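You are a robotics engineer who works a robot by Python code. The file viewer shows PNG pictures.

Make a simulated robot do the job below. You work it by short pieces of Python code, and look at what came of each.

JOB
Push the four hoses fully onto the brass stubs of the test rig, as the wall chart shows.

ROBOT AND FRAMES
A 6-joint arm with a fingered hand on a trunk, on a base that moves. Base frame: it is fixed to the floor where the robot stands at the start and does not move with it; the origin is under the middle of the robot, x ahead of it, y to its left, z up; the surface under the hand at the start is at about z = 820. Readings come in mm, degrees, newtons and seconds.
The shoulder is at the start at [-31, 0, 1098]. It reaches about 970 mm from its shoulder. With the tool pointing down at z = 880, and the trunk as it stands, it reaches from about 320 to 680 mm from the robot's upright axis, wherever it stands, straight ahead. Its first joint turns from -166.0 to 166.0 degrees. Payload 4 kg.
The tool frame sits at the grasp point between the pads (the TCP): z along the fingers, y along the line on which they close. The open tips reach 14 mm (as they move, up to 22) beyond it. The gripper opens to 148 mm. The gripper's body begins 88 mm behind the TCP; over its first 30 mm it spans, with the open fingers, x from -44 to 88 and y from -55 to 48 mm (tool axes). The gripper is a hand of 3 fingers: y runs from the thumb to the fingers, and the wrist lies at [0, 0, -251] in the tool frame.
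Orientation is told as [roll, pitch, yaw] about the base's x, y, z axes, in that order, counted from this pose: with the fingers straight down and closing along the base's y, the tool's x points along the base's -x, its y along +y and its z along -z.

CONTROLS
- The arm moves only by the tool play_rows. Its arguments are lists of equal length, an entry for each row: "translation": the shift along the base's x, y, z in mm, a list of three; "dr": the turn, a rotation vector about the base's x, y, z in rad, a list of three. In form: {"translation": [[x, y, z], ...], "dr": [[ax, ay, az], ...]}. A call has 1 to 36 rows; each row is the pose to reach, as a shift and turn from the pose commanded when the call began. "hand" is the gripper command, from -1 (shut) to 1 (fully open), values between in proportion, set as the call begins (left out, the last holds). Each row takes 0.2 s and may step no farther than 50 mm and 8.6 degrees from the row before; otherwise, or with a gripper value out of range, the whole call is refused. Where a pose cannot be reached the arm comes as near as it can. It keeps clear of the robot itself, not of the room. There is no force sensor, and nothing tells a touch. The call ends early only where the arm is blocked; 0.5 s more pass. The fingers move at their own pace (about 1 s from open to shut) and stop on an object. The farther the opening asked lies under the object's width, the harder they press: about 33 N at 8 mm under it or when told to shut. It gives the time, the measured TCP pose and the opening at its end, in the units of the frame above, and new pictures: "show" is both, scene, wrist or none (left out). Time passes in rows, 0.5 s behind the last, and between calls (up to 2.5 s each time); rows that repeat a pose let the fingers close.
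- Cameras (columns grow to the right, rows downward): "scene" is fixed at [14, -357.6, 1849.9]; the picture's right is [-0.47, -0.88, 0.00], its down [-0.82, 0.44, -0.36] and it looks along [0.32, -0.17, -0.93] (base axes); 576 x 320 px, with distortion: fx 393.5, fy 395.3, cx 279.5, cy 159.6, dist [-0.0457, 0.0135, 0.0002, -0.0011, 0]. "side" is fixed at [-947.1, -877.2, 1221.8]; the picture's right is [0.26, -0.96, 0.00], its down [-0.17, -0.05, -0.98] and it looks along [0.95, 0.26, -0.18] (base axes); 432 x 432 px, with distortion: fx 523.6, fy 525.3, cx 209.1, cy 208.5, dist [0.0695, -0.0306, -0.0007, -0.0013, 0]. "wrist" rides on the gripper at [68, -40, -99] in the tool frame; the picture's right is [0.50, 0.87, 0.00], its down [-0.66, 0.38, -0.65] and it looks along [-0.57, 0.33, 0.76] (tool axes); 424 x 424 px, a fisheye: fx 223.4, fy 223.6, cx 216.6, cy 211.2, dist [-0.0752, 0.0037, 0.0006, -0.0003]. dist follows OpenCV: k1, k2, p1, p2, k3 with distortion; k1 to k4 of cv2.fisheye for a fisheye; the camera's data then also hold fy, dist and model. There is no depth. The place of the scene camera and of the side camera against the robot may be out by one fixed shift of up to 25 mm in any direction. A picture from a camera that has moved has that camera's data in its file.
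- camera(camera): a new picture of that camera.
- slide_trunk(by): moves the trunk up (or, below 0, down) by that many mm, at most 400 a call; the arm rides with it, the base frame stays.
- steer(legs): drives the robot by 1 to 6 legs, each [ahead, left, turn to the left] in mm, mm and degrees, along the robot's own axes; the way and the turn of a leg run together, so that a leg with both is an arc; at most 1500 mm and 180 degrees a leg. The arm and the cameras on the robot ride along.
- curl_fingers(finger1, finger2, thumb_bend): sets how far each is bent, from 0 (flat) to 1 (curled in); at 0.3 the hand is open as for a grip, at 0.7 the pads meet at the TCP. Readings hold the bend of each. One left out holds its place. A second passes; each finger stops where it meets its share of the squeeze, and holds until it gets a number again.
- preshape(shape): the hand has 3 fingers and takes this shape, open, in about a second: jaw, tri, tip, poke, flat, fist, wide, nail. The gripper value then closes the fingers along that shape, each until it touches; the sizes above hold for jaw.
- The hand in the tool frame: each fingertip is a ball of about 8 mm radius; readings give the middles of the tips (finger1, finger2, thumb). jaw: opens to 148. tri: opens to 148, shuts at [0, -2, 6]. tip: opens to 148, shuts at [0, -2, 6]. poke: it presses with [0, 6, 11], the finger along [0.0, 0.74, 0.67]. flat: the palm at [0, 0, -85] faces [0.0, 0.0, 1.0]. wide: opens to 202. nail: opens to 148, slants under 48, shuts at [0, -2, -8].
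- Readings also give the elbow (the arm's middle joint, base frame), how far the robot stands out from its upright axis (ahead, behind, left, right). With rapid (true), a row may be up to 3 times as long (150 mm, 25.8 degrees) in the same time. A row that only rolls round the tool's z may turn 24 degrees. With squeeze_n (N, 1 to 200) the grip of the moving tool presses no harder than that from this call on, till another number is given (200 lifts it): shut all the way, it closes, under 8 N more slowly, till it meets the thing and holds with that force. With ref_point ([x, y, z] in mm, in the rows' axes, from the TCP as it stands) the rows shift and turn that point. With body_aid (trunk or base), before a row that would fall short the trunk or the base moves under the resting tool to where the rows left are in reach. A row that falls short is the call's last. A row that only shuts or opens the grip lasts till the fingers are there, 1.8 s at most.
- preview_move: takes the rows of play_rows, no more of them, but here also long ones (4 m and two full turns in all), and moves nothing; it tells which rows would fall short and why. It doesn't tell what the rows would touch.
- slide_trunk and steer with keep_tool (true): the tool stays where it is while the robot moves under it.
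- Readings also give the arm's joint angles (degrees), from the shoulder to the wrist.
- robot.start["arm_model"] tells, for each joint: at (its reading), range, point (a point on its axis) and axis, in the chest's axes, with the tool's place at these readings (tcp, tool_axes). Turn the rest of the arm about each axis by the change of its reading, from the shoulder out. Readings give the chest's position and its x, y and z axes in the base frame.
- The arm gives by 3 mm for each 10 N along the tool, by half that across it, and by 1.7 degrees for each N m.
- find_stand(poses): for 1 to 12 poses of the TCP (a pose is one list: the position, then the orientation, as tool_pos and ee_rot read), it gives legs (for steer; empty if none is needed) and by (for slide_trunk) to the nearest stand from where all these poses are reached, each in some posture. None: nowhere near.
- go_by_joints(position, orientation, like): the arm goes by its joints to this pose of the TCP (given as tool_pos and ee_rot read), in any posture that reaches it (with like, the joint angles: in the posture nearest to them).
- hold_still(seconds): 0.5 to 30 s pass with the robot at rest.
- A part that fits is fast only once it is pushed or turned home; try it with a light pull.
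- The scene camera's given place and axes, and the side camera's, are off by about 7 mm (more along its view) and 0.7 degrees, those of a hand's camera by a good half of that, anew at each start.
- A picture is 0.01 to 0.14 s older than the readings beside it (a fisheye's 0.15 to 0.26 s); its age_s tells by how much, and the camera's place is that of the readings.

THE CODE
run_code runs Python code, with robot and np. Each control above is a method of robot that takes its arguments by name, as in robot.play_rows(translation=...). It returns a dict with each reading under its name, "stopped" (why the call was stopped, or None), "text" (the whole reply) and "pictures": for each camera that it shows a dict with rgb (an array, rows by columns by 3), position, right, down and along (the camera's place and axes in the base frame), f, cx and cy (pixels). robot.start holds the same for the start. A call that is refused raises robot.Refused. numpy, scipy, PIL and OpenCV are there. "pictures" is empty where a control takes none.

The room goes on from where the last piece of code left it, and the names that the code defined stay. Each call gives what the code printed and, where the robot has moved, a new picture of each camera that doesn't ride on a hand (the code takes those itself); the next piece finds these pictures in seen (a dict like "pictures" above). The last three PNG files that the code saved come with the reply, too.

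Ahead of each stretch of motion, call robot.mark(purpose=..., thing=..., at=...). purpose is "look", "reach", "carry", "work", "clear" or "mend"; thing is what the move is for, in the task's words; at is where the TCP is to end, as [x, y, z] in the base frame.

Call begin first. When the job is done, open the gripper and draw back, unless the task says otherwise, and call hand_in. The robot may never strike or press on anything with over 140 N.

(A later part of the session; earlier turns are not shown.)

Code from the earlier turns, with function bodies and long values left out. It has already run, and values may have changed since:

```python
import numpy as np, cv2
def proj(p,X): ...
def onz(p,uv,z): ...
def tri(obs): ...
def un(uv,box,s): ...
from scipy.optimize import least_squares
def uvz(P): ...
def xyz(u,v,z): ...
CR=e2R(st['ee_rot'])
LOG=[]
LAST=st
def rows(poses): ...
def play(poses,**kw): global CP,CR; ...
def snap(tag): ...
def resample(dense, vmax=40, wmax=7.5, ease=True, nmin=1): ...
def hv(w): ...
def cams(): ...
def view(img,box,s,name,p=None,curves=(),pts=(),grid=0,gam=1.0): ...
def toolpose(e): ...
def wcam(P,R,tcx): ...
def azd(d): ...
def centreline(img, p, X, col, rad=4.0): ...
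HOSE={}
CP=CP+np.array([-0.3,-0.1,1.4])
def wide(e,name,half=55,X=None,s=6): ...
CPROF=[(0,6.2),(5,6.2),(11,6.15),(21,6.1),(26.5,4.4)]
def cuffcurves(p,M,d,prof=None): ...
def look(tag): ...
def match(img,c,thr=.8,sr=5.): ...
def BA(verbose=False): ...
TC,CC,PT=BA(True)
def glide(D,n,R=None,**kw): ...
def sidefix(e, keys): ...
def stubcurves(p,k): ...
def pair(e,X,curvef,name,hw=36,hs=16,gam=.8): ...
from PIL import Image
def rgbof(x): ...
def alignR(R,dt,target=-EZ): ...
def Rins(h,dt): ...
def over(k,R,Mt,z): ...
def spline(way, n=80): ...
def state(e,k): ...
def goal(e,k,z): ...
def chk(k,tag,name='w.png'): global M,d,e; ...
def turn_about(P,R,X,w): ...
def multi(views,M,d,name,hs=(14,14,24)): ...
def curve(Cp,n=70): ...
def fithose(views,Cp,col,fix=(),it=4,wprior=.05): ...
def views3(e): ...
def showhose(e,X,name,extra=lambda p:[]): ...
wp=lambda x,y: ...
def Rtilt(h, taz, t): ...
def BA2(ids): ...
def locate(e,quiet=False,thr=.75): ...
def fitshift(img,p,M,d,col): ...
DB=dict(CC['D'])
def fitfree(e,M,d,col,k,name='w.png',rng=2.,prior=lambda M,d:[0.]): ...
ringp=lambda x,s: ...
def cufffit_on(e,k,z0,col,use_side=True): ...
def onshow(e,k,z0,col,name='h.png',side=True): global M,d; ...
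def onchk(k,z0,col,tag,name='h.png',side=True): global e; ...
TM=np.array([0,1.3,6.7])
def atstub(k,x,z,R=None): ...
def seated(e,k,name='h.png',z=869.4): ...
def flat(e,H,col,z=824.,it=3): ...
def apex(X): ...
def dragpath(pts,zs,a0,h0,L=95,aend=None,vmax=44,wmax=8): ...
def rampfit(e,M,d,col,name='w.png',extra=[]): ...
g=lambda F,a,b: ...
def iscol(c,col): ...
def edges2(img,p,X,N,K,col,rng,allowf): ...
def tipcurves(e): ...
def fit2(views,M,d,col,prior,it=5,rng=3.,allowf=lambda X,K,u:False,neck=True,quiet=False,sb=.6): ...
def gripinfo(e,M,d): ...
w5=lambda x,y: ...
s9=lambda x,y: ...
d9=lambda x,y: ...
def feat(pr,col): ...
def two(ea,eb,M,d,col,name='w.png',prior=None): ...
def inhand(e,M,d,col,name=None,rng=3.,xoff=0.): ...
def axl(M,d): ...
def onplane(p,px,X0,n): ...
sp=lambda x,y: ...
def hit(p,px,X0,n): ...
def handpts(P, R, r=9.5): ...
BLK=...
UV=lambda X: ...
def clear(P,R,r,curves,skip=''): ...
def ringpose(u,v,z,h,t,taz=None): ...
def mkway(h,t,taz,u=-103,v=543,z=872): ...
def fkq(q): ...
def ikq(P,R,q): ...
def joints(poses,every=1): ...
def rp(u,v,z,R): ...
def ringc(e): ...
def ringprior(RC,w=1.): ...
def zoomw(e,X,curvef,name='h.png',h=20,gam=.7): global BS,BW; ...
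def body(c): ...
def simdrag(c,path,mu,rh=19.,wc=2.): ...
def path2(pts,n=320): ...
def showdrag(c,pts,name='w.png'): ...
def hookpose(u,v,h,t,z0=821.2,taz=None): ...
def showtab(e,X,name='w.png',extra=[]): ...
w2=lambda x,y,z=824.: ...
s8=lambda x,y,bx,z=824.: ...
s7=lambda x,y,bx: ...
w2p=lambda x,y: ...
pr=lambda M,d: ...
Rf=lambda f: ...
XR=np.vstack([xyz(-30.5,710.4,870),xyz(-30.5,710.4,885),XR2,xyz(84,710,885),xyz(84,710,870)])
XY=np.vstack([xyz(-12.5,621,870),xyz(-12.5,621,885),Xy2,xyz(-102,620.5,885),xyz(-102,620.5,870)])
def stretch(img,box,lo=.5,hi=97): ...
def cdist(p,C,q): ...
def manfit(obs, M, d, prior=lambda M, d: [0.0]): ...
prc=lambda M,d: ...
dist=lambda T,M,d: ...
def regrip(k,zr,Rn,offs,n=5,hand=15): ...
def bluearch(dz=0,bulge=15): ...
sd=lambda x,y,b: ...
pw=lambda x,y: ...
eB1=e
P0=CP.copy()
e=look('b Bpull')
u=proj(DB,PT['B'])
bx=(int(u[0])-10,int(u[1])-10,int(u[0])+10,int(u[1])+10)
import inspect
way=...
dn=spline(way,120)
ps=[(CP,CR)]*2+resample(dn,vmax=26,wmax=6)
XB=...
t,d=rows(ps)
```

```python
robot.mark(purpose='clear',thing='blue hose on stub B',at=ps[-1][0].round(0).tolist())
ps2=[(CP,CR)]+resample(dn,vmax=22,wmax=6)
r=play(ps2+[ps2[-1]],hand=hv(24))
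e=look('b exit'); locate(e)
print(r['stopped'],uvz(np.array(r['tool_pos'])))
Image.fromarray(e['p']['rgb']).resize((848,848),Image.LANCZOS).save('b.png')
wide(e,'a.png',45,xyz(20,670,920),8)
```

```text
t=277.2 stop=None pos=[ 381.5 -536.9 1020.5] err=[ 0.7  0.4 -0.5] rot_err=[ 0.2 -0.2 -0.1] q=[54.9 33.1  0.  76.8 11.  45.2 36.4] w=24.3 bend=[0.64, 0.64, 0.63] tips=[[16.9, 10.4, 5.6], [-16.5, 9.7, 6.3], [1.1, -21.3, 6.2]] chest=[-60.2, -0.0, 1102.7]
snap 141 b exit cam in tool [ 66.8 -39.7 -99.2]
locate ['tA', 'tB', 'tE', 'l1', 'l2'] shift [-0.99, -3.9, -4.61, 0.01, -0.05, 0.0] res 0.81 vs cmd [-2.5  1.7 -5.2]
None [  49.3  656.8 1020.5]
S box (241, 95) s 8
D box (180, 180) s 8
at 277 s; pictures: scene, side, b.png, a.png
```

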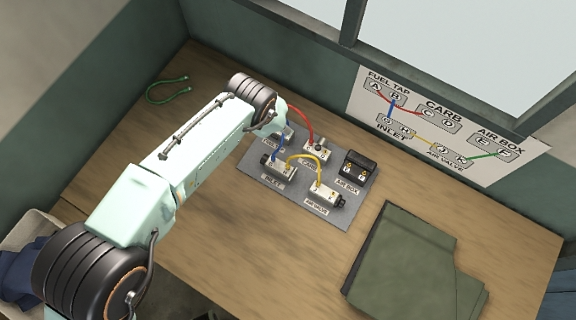

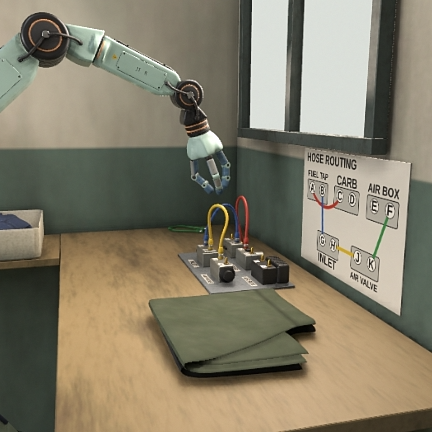

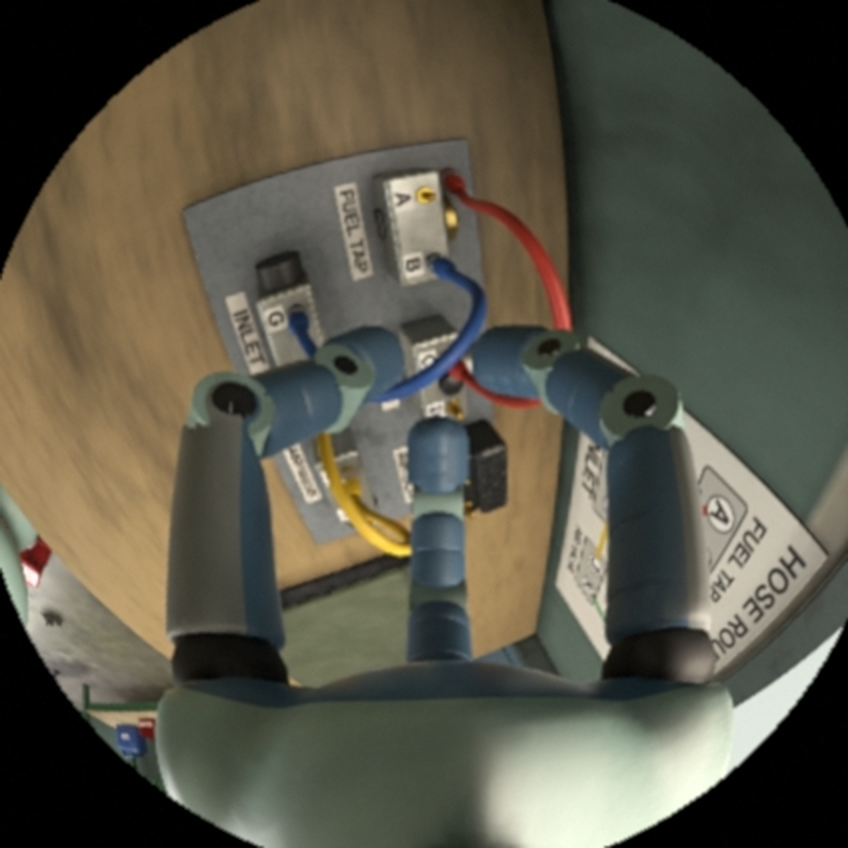

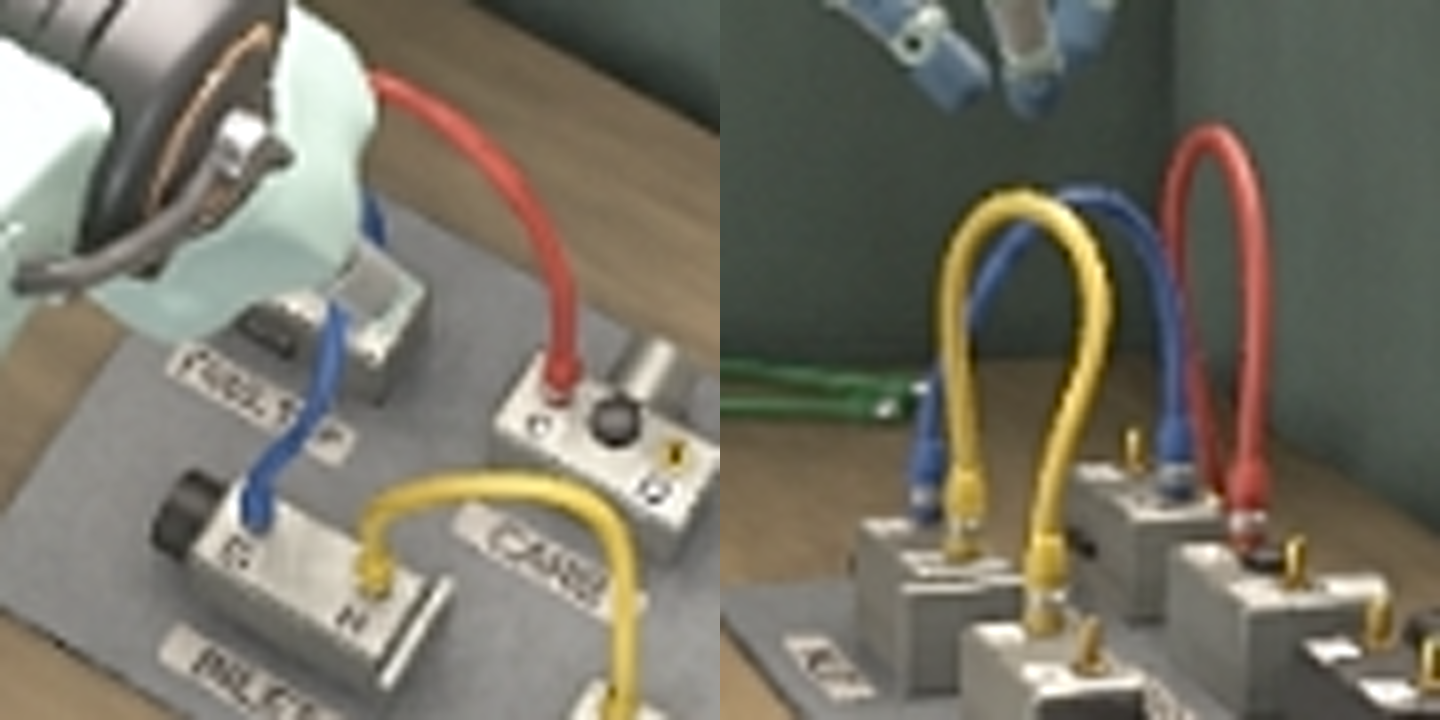

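```python
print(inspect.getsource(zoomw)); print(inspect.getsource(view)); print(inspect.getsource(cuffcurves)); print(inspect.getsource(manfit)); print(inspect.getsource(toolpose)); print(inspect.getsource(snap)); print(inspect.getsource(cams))
e=look('red off'); locate(e)
Image.fromarray(view(e['p']['rgb'],(180,70,300,220),8,None,gam=.7)).save('b.png')
Image.fromarray(view(e['D']['rgb'],(195,215,275,275),16,None,gam=.7)).save('a.png')
```

```text
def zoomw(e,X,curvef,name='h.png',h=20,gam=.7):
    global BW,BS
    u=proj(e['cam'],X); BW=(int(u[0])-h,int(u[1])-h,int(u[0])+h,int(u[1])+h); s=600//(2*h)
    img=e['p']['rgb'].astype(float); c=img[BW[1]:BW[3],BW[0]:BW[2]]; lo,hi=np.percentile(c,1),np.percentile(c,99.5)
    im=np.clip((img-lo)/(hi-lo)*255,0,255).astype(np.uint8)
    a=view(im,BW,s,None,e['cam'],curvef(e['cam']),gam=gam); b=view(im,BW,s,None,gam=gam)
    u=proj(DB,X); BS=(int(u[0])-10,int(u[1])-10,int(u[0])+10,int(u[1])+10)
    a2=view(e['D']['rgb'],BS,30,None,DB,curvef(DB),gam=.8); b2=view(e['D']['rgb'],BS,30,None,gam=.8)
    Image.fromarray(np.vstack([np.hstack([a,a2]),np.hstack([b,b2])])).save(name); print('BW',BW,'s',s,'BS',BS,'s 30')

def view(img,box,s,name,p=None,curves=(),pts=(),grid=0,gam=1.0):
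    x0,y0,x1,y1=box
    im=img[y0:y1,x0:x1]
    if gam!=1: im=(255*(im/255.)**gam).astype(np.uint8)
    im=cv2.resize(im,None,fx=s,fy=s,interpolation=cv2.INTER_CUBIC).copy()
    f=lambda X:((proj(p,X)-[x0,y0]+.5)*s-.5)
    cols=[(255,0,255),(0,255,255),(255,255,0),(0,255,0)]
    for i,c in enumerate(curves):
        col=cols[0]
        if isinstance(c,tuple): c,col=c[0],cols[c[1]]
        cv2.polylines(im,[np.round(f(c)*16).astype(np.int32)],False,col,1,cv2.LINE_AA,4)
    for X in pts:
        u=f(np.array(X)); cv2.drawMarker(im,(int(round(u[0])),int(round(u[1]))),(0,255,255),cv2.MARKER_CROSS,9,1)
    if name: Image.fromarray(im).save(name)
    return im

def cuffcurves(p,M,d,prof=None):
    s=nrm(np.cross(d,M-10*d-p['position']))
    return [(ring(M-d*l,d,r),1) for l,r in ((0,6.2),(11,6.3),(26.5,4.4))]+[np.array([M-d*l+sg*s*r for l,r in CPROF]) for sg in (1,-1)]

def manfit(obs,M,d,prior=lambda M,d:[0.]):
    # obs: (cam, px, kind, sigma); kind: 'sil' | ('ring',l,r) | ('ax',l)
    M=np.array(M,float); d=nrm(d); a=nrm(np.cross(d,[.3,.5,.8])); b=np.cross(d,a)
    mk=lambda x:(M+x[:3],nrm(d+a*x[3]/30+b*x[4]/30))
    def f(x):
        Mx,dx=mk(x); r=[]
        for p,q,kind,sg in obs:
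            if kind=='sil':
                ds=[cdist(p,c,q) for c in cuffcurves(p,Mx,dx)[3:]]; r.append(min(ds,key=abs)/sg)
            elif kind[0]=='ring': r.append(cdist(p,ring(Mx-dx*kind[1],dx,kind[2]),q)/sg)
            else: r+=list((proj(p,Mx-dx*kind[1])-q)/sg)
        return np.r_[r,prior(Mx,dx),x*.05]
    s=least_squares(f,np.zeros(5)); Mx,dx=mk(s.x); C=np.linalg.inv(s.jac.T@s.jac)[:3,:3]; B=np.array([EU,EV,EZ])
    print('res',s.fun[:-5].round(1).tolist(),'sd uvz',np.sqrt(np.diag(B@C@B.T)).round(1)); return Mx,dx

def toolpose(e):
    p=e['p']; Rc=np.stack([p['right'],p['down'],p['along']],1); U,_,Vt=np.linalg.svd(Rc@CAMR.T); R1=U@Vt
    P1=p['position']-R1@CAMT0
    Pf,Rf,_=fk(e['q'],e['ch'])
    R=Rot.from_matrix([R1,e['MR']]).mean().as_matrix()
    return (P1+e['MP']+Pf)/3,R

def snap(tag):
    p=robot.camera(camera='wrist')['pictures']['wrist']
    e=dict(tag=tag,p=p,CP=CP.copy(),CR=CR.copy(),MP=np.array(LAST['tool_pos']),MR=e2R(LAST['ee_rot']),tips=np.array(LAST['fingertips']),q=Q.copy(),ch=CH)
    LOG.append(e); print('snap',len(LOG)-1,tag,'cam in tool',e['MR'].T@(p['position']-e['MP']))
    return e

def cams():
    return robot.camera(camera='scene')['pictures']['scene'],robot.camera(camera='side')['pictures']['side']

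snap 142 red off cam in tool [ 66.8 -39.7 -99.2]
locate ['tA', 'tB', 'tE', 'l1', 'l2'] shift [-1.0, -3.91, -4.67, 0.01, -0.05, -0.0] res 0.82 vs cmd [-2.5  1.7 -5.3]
at 277 s; pictures: b.png, a.png
```

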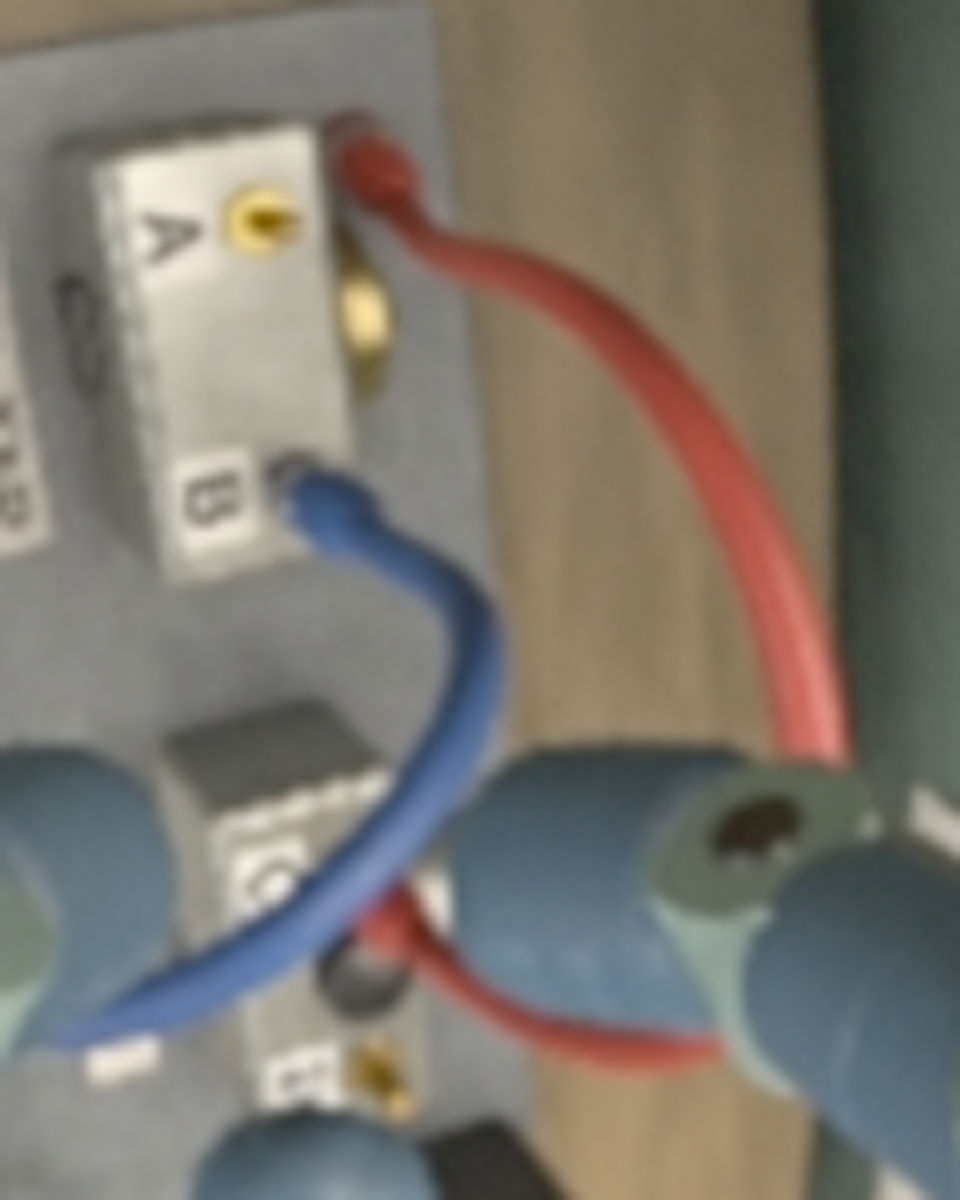

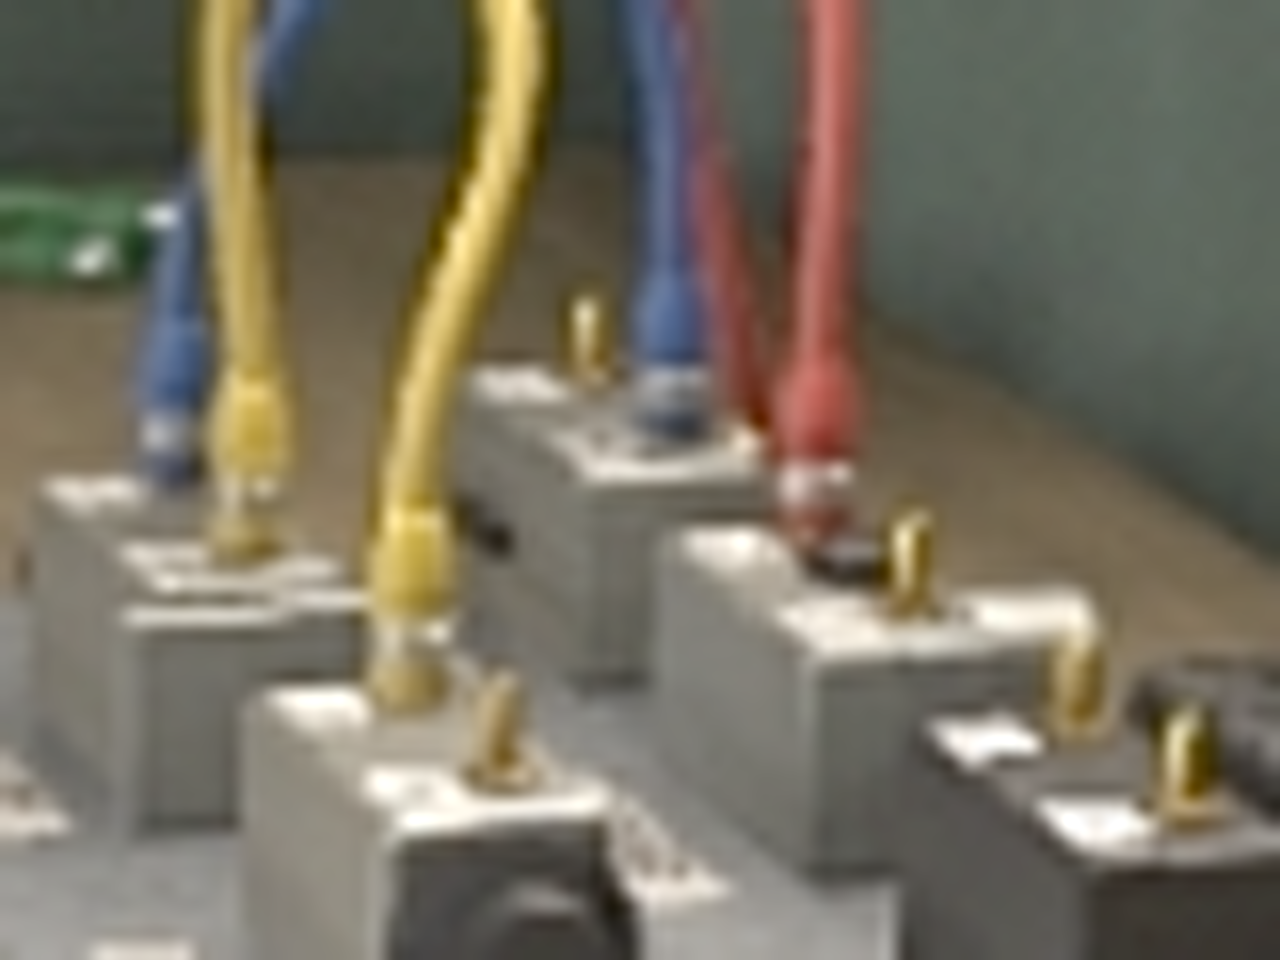

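```python
for i,x in enumerate(LOG):
    R=x['CR']; z=R[:,2]; 
    print(i,x['tag'],uvz(x['CP']+R@TM).round(0).tolist(),'h %.0f'%azd(-R[:,1]),'tilt %.0f'%np.degrees(np.arccos(-z[2])),'taz %.0f'%azd(-z),end=' | ' if i%2==0 else '\n')
print(BLK); print(UV(XR)[::6].round(0).tolist()); print(CPROF)
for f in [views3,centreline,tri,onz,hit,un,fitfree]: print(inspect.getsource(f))
```

```text
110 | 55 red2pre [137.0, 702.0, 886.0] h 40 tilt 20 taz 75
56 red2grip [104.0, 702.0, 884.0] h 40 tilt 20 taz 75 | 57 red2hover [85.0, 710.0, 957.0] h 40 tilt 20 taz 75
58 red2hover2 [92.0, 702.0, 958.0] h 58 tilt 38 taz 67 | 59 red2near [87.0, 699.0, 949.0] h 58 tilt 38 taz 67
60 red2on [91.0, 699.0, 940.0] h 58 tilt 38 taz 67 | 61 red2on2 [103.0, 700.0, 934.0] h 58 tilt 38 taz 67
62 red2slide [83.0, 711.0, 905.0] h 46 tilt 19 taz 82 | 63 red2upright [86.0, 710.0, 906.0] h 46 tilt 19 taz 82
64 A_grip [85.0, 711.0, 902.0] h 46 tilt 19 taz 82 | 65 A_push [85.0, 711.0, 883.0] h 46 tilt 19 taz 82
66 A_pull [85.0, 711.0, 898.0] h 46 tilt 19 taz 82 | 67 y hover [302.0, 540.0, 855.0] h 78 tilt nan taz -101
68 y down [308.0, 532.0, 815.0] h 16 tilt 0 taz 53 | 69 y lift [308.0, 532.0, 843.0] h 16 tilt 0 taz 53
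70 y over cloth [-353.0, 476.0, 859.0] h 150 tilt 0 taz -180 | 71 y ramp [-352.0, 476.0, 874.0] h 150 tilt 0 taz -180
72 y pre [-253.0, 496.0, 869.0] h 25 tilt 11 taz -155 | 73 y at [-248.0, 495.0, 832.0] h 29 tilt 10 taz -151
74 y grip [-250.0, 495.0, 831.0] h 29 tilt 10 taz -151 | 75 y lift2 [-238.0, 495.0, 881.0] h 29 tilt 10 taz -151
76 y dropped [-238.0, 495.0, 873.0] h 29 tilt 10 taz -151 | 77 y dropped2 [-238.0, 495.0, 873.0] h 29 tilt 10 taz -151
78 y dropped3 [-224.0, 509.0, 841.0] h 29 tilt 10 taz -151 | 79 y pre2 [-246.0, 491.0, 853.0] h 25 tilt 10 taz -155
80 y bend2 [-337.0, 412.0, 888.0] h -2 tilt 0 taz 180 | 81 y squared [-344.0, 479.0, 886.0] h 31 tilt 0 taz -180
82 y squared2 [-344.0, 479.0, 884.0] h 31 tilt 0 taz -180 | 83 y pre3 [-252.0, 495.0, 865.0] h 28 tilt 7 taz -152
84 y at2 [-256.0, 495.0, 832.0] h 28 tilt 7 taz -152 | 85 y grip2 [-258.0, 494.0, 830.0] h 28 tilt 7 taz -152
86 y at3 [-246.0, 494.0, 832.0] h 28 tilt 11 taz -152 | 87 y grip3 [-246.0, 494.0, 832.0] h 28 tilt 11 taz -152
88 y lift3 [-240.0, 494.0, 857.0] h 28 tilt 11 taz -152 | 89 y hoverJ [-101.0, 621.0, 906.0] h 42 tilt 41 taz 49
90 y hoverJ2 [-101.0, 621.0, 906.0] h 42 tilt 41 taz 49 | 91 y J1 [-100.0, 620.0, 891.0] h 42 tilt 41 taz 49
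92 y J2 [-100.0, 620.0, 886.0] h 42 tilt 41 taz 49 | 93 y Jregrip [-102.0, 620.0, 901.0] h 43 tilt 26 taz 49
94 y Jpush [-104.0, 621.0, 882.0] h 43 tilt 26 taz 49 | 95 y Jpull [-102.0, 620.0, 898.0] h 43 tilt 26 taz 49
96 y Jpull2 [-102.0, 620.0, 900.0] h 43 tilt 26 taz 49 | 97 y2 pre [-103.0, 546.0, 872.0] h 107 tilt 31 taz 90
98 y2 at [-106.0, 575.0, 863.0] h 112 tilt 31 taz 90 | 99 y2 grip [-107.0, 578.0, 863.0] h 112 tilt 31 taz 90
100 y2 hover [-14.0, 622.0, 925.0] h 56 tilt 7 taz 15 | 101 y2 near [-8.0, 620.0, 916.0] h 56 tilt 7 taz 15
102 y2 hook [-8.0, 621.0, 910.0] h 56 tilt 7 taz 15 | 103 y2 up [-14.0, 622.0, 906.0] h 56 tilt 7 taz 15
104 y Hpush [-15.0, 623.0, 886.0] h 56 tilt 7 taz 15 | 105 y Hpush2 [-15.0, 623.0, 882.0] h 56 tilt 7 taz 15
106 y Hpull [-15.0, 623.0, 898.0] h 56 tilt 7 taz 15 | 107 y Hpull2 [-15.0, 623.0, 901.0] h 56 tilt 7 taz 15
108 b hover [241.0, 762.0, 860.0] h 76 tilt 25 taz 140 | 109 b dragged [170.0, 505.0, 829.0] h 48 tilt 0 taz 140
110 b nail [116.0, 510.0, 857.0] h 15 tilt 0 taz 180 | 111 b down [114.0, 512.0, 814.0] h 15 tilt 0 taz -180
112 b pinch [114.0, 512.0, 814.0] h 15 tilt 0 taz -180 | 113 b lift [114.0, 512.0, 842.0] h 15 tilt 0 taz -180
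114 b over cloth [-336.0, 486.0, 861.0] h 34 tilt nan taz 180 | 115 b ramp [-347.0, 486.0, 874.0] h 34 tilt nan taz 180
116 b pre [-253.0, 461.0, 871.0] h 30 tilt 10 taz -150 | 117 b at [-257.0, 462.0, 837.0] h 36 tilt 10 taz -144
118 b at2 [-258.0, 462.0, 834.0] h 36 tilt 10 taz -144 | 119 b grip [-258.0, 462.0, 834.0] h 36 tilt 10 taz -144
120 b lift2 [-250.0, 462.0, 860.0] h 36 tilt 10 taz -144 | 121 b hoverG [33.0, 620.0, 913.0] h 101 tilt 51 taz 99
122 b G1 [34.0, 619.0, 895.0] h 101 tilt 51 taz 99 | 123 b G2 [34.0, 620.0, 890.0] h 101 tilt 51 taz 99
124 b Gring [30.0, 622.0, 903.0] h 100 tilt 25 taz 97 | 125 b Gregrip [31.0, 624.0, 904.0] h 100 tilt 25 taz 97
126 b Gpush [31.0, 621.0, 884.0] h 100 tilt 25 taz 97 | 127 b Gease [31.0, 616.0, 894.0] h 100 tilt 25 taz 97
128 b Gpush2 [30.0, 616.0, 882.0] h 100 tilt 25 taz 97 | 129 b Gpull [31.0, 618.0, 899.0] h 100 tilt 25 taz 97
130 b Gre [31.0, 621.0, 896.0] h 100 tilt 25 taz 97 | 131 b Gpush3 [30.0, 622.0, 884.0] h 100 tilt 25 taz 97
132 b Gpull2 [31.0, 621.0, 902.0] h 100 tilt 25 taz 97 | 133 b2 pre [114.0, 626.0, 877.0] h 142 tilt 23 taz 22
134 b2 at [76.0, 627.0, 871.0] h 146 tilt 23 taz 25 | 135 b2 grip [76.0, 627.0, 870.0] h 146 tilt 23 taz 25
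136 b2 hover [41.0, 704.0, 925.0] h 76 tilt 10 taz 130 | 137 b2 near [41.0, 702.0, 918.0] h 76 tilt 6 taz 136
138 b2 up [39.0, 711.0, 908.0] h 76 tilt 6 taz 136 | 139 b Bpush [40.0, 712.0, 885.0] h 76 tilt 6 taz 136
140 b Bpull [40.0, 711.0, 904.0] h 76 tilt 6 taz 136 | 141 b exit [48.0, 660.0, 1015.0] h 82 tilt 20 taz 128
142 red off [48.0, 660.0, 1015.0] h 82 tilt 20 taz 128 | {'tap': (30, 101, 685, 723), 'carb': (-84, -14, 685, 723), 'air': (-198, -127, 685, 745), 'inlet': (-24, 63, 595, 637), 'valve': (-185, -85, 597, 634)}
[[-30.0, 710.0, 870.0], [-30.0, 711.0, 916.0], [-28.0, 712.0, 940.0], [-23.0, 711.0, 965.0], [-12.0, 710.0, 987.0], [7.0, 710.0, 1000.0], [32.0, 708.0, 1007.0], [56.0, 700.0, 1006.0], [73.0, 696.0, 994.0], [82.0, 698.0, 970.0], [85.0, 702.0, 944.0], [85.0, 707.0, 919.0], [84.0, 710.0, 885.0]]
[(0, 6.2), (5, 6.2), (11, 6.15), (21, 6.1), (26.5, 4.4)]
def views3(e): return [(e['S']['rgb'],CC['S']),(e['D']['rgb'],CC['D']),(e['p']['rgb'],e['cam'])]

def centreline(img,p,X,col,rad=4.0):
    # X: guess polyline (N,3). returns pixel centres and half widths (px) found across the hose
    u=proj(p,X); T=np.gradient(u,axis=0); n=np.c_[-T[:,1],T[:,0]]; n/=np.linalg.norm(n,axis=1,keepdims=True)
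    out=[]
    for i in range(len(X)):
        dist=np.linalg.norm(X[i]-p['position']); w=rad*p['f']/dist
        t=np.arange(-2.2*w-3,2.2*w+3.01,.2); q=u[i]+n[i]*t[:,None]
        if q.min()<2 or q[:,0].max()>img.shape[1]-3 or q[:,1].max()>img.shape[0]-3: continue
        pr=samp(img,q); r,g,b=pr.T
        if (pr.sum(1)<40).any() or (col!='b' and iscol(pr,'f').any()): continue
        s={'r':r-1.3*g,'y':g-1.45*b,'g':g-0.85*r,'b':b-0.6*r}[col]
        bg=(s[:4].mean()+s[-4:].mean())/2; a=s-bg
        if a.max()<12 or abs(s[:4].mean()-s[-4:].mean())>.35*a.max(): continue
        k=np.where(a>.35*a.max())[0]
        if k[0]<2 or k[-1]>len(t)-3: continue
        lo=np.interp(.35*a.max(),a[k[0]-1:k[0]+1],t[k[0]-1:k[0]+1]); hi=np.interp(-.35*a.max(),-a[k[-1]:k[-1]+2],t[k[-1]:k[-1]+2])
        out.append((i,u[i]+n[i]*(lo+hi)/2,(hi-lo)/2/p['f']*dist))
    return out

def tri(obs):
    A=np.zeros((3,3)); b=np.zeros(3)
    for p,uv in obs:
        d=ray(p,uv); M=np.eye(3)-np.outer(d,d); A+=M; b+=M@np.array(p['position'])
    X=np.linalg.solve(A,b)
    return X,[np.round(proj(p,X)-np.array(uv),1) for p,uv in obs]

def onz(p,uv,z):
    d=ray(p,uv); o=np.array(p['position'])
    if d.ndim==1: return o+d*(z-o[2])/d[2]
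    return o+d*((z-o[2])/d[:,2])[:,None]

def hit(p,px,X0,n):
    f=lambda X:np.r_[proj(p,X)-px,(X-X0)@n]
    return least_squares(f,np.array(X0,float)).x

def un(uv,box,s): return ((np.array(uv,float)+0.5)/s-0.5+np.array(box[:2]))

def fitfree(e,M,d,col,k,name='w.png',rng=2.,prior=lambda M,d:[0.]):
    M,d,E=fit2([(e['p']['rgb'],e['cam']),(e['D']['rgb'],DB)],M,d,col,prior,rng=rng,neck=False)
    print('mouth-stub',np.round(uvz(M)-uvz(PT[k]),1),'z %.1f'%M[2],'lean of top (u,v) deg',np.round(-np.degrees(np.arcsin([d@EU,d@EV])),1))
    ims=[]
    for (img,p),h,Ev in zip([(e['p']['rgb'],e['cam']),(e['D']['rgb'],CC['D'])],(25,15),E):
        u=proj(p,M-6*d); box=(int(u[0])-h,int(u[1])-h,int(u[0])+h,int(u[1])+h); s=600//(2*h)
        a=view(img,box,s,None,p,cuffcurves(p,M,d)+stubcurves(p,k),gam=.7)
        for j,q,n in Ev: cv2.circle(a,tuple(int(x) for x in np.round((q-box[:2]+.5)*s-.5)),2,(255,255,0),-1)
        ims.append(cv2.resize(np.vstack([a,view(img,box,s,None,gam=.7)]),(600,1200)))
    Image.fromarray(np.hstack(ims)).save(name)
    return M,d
at 277 s; pictures: none, as the robot has not moved
```

```python
for i,x in list(enumerate(LOG))[40:56]:
    R=x['CR']; z=R[:,2]; 
    print(i,x['tag'],uvz(x['CP']+R@TM).round(0).tolist(),'h %.0f'%azd(-R[:,1]),'tilt %.0f'%np.degrees(np.arccos(min(1,-z[2]))),'taz %.0f'%azd(-z),'err',uvz(x['MP']-x['CP']))
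P,R=toolpose(e); cam0=wcam(P+xyz(0,-1.1,0),R,TC)
for k in 'ABGDE': print(k,proj(cam0,PT[k]).round(1),proj(e['cam'],PT[k]).round(1))
print(e['mm'])
box=(180,70,300,220)
sh=un((385,185),box,8); mo=un((347,135),box,8); nk=un((415,230),box,8)
for nm,q in (('mouth',mo),('shoulder',sh),('neck',nk)):
    print(nm,[uvz(onz(e['cam'],q,z)).round(0).tolist() for z in (830,845,860,875)])
Image.fromarray(np.hstack([view(e['p']['rgb'],(195,75,255,135),12,None,e['cam'],stubcurves(e['cam'],'A'),gam=.6),view(e['D']['rgb'],(215,190,260,250),12,None,gam=.7)])).save('a.png')
```

```text
40 hoverC2 [-31.0, 709.0, 908.0] h 116 tilt 29 taz 137 err [-1.4 -2.   0.7]
41 nearC [-34.0, 711.0, 900.0] h 116 tilt 29 taz 137 err [ 1.5 -0.   0.2]
42 nearC2 [-34.0, 711.0, 900.0] h 116 tilt 29 taz 137 err [ 1.5 -0.   0.2]
43 nearC3 [-32.0, 711.0, 899.0] h 116 tilt 29 taz 137 err [0.3 0.5 0.1]
44 onC1 [-30.0, 710.0, 894.0] h 116 tilt 29 taz 137 err [-0.1 -0.9  3. ]
45 nearC4 [-32.0, 710.0, 899.0] h 116 tilt 29 taz 137 err [ 0.3 -0.1 -0.6]
46 onC2 [-32.0, 710.0, 893.0] h 115 tilt 31 taz 141 err [ 1.3 -0.1  1.3]
47 onC3 [-32.0, 710.0, 883.0] h 115 tilt 31 taz 141 err [0.4 0.2 2.8]
48 regripC [-32.0, 710.0, 902.0] h 115 tilt 31 taz 141 err [1.3 1.1 1.4]
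49 pushC [-32.0, 710.0, 889.0] h 115 tilt 31 taz 141 err [-0.3 -1.7  8.8]
50 pushC2 [-30.0, 710.0, 886.0] h 115 tilt 31 taz 141 err [-0.8 -2.4  8.4]
51 pushC3 [-30.0, 710.0, 883.0] h 115 tilt 31 taz 141 err [-1.3 -1.8 10.4]
52 pullC [-31.0, 709.0, 895.0] h 115 tilt 31 taz 141 err [-1.   0.2  0.8]
53 pullC2 [-31.0, 709.0, 898.0] h 115 tilt 31 taz 141 err [-0.4 -0.8 -1.3]
54 red2 [127.0, 653.0, 919.0] h 110 tilt 20 taz 110 err [-0.   1.9 -0.6]
55 red2pre [137.0, 702.0, 886.0] h 40 tilt 20 taz 75 err [-0.3  0.7 -0.2]
A [217.7  98.9] [216.4  97.5]
B [222.1 133.5] [220.9 132.9]
G [150.7 160.2] [148.  160.3]
D [230.8 208.3] [230.1 209.2]
E [234.9 241.6] [234.3 243. ]
{'tA': (array([201.8,  98.9]), 0.7599751353263855), 'tB': (array([205.8, 132.1]), 0.8998903632164001), 'tE': (array([223.4, 241.2]), 0.7698513865470886), 'l1': (array([173.9, 103.4]), 0.9530602693557739), 'l2': (array([178.7, 127.4]), 0.9566556215286255)}
mouth [[90.0, 739.0, 830.0], [92.0, 733.0, 845.0], [94.0, 728.0, 860.0], [95.0, 722.0, 875.0]]
shoulder [[80.0, 745.0, 830.0], [82.0, 739.0, 845.0], [84.0, 733.0, 860.0], [87.0, 727.0, 875.0]]
neck [[71.0, 749.0, 830.0], [73.0, 743.0, 845.0], [76.0, 737.0, 860.0], [79.0, 731.0, 875.0]]
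at 277 s; pictures: a.png
```

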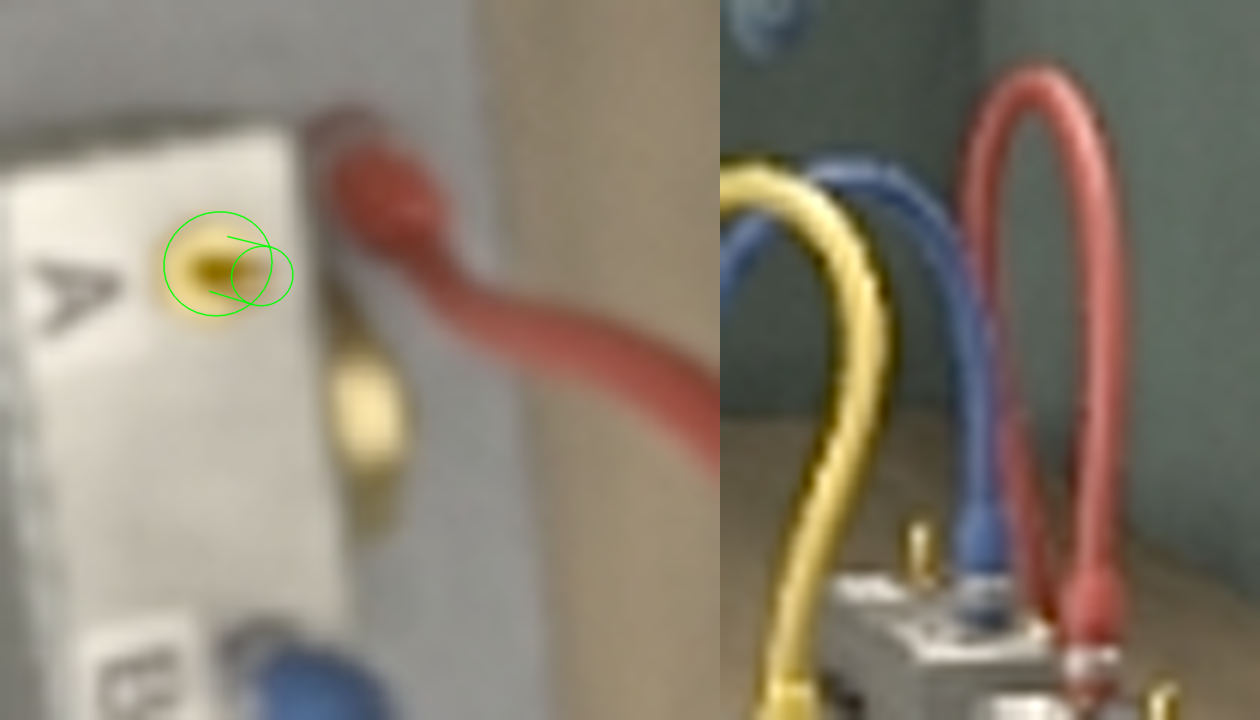

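```python
g=[(-30.5,710.4,897),(-30,712,930),(-22,714,965),(0,718,988),(30,722,992),(58,724,972),(72,728,938),(76,735,900),(78,740,868)]
CpR,XR2=fithose(views3(e),[xyz(*a) for a in g],'r',fix=(0,),it=6)
print(UV(CpR).round(0).tolist())
g=[(39.7,709.9,897),(39,708,925),(37,697,953),(35,672,968),(33,645,960),(31,626,930),(30.9,620.8,897)]
CpB,XB=fithose(views3(e),[xyz(*a) for a in g],'b',fix=(0,6),it=6)
print(UV(CpB).round(0).tolist())
showhose(e,XR2,'a.png',lambda p:[(XB,1)])
```

```text
hose fit [31, 23, 33] rms 0.41 length 323
[[-30.0, 710.0, 897.0], [-26.0, 714.0, 931.0], [-9.0, 718.0, 973.0], [17.0, 723.0, 986.0], [51.0, 722.0, 986.0], [82.0, 720.0, 940.0], [79.0, 730.0, 883.0], [84.0, 741.0, 858.0], [87.0, 747.0, 826.0]]
hose fit [24, 12, 30] rms 0.69 length 202
[[38.0, 708.0, 897.0], [41.0, 707.0, 936.0], [42.0, 699.0, 960.0], [23.0, 655.0, 970.0], [24.0, 633.0, 931.0], [30.0, 623.0, 914.0], [31.0, 621.0, 897.0]]
box (262, 92) s 9.68
box (199, 183) s 7.32
box (182, 74) s 4.11
at 277 s; pictures: a.png
```

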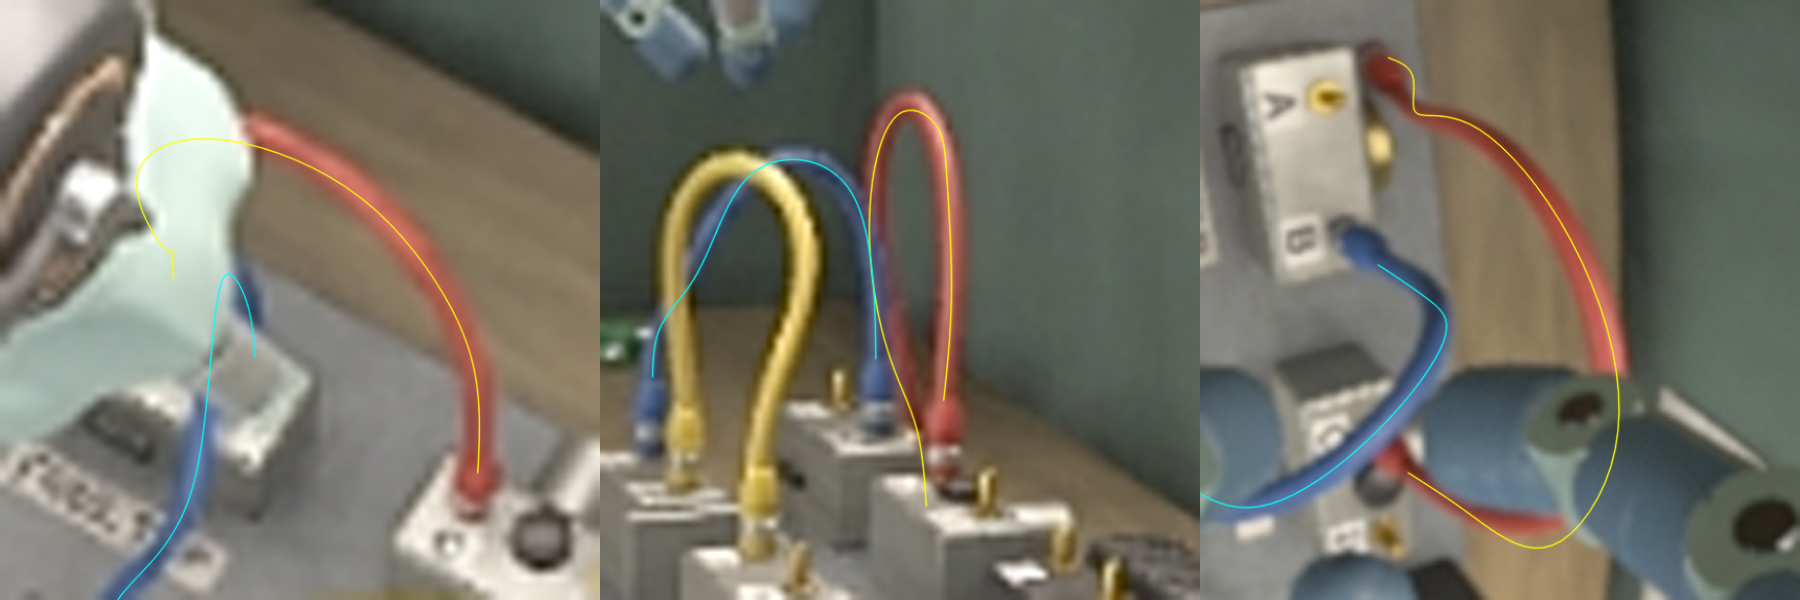

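```python
print({c:np.linalg.norm(np.diff(np.array(HOSE[c]),axis=0),axis=1).sum().round(0) for c in HOSE})
def pickfit(obs,Cp,L,fix={},pts=(),wb=3.):
    # obs: (cam,[px...]); pts: (cam,px,index) exact points
    Cp=np.array(Cp,float)
    def f(x):
        C=x.reshape(-1,3); X=curve(C,90); r=[]
        for p,Q_ in obs:
            u=proj(p,X); a,b=u[:-1],u[1:]; ab=b-a
            for q in Q_:
                t=np.clip(((q-a)*ab).sum(1)/(ab*ab).sum(1),0,1); D=q-(a+ab*t[:,None]); i=(D*D).sum(1).argmin()
                r.append(np.cross(ab[i],D[i])/np.linalg.norm(ab[i])/.4)
        for p,q,i in pts: r+=list((proj(p,C[i])-q)/.5)
        for i,v in fix.items(): r+=list((C[i]-v)*1.5)
        s=np.linalg.norm(np.diff(C,axis=0),axis=1)
        return np.r_[r,(np.linalg.norm(np.diff(X,axis=0),axis=1).sum()-L)/2,(np.diff(X,3,axis=0)*wb*4).ravel(),(s-s.mean())*.05,(C-Cp).ravel()*.02]
    s=least_squares(f,Cp.ravel(),loss='soft_l1'); C=s.x.reshape(-1,3); n=sum(len(o[1]) for o in obs)
    print('rms px %.2f'%(.4*np.sqrt(np.mean(s.fun[:n]**2))),'len %.0f'%np.linalg.norm(np.diff(curve(C),axis=0),axis=1).sum()); return C,curve(C,90)
bw=(180,70); W_=[un(q,bw,8) for q in [(445,250),(500,265),(560,295),(620,350),(690,440),(750,540),(795,650),(818,750),(700,1050),(620,1048),(540,1033),(470,990),(425,950)]]
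D_=[un((x-720,y),(215,190),12) for x,y in [(1042,610),(1030,540),(1015,470),(995,370),(980,250),(985,150),(1005,100),(1035,80),(1065,100),(1090,160),(1108,260),(1110,380),(1103,500),(1097,570)]]
S_=[un(q,(241,95),8) for q in [(380,85),(420,100),(470,135),(520,195),(555,260),(565,330)]]
g=[(-30.5,710.4,896),(-29,713,930),(-18,716,965),(5,720,990),(35,723,993),(62,722,972),(76,724,935),(78,730,895),(80,738,858)]
Lr=np.linalg.norm(np.diff(np.array(HOSE['r']),axis=0),axis=1).sum()
CpR,XR2=pickfit([(e['cam'],W_),(DB,D_),(CC['S'],S_)],[xyz(*a) for a in g],Lr,{0:xyz(-30.5,710.4,896)},[(e['cam'],un((405,215),bw,8),-1)])
print(UV(CpR).round(0).tolist())
showhose(e,XR2,'a.png')
```

```text
{'r': np.float64(284.0), 'y': np.float64(223.0), 'g': np.float64(247.0), 'b': np.float64(195.0)}
rms px 0.47 len 285
[[-31.0, 711.0, 896.0], [-27.0, 714.0, 926.0], [-15.0, 719.0, 957.0], [16.0, 722.0, 988.0], [52.0, 720.0, 986.0], [75.0, 720.0, 957.0], [79.0, 726.0, 919.0], [76.0, 732.0, 884.0], [78.0, 737.0, 858.0]]
box (263, 92) s 9.68
box (205, 183) s 8.33
box (190, 82) s 4.55
at 277 s; pictures: a.png
```

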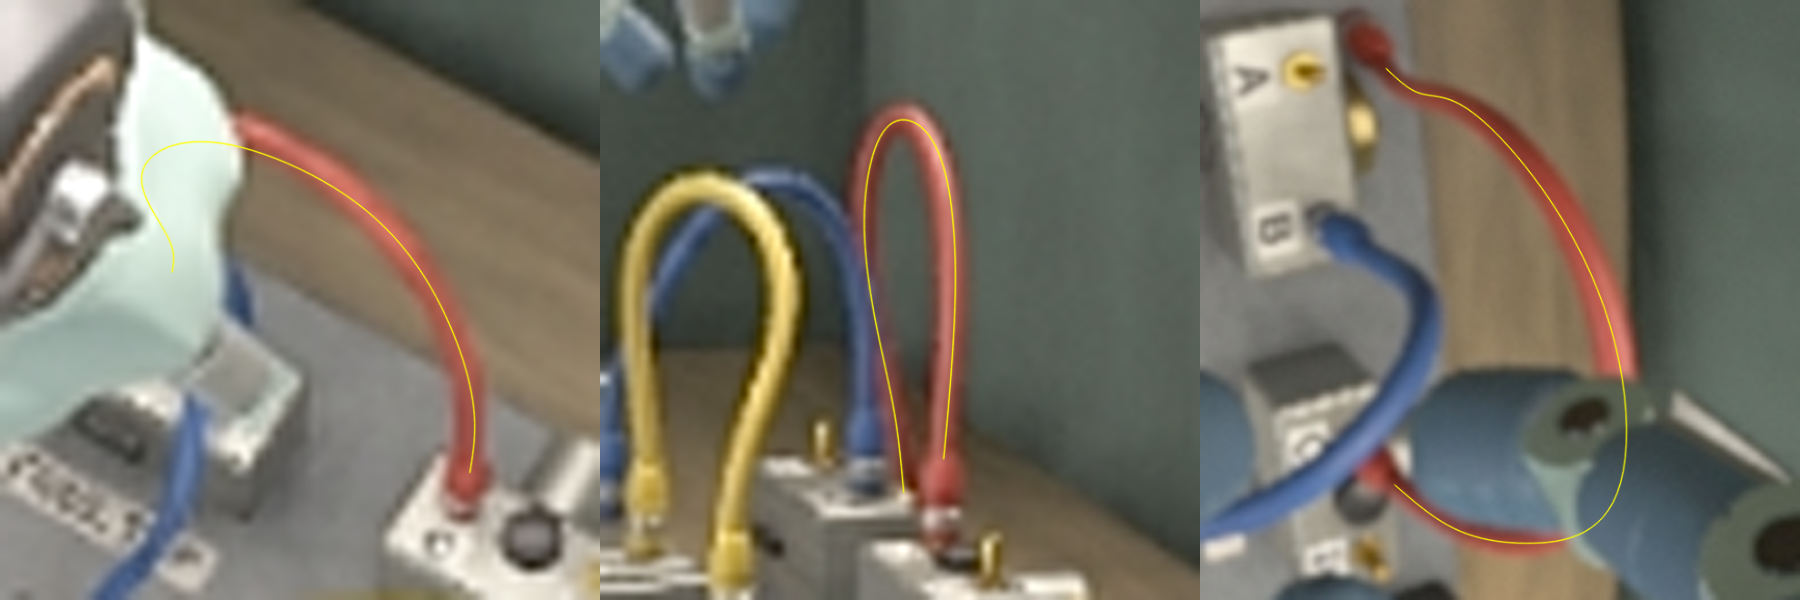

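```python
for i in [48,51,52,53,64,65,66,93,94,95,96,103,105,106,107,130,131,132,138,139,140]:
    x=LOG[i]; R=x['CR']; print(i,x['tag'],'ring cmd z %.1f'%(x['CP']+R@TM)[2],'meas z %.1f'%(x['MP']+x['MR']@TM)[2],'err',uvz(x['MP']-x['CP']),'tipsz',x['tips'][:,2].round(1).tolist(),'spread',np.round(np.linalg.norm(x['tips'][:,:2]-x['tips'][:,:2].mean(0),axis=1).mean(),1))
CpR,XR2=pickfit([(e['cam'],W_),(DB,D_),(CC['S'],S_)],CpR,Lr,{0:xyz(-30.5,710.4,896)},[(e['cam'],un((405,215),bw,8),-1)],wb=.7)
print(UV(CpR).round(0).tolist())
showhose(e,XR2,'a.png')
```

```text
48 regripC ring cmd z 901.5 meas z 903.0 err [1.3 1.1 1.4] tipsz [7.2, 7.1, 5.9] spread 10.1
51 pushC3 ring cmd z 882.5 meas z 893.0 err [-1.3 -1.8 10.4] tipsz [7.3, 7.7, 5.0] spread 9.9
52 pullC ring cmd z 895.4 meas z 896.1 err [-1.   0.2  0.8] tipsz [6.5, 7.4, 5.6] spread 10.1
53 pullC2 ring cmd z 897.9 meas z 896.5 err [-0.4 -0.8 -1.3] tipsz [7.0, 7.4, 5.1] spread 10.4
64 A_grip ring cmd z 901.8 meas z 903.1 err [0.3 0.3 1.3] tipsz [5.5, 6.2, 5.8] spread 10.4
65 A_push ring cmd z 882.8 meas z 893.1 err [ 0.3  1.4 10.3] tipsz [6.1, 4.9, 4.9] spread 9.9
66 A_pull ring cmd z 898.1 meas z 897.8 err [-0.7  0.9 -0.3] tipsz [7.0, 6.4, 6.3] spread 10.0
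93 y Jregrip ring cmd z 901.3 meas z 903.4 err [0.9 1.7 2.1] tipsz [7.0, 7.2, 5.7] spread 9.8
94 y Jpush ring cmd z 882.3 meas z 894.1 err [ 3.4  1.  11.7] tipsz [7.0, 7.4, 4.9] spread 9.2
95 y Jpull ring cmd z 897.6 meas z 898.5 err [ 2.  -0.1  0.9] tipsz [6.7, 6.7, 5.4] spread 8.5
96 y Jpull2 ring cmd z 900.1 meas z 899.7 err [ 1.1 -0.9 -0.4] tipsz [6.7, 6.7, 5.1] spread 8.6
103 y2 up ring cmd z 905.6 meas z 907.9 err [0.5 0.8 2.3] tipsz [4.7, 5.0, 4.6] spread 10.4
105 y Hpush2 ring cmd z 881.6 meas z 892.4 err [ 2.   0.6 10.8] tipsz [2.6, 5.4, 3.9] spread 9.5
106 y Hpull ring cmd z 898.1 meas z 897.9 err [ 1.4  0.7 -0.2] tipsz [5.1, 6.0, 5.4] spread 10.6
107 y Hpull2 ring cmd z 900.9 meas z 899.1 err [ 0.3  0.6 -1.8] tipsz [5.1, 6.0, 5.6] spread 10.5
130 b Gre ring cmd z 896.3 meas z 897.8 err [ 2.1 -1.   1.5] tipsz [8.4, 7.1, 6.1] spread 10.2
131 b Gpush3 ring cmd z 884.3 meas z 893.9 err [ 1.8 -1.4  9.6] tipsz [6.5, 7.2, 4.7] spread 9.7
132 b Gpull2 ring cmd z 902.3 meas z 900.6 err [ 0.9  0.3 -1.7] tipsz [7.9, 7.2, 5.7] spread 10.1
138 b2 up ring cmd z 908.4 meas z 908.8 err [0.6 0.6 0.4] tipsz [7.8, 8.1, 8.2] spread 9.3
139 b Bpush ring cmd z 885.4 meas z 898.7 err [ 0.6  0.5 13.3] tipsz [7.8, 8.1, 8.2] spread 9.3
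140 b Bpull ring cmd z 903.9 meas z 902.8 err [ 1.6 -0.1 -1.1] tipsz [7.8, 7.8, 8.2] spread 9.4
rms px 0.46 len 285
[[-31.0, 711.0, 896.0], [-27.0, 714.0, 926.0], [-15.0, 719.0, 957.0], [16.0, 722.0, 988.0], [54.0, 720.0, 986.0], [75.0, 721.0, 955.0], [79.0, 726.0, 917.0], [76.0, 733.0, 884.0], [78.0, 737.0, 858.0]]
box (263, 92) s 9.68
box (205, 183) s 8.33
box (190, 82) s 4.55
at 277 s; pictures: a.png
```

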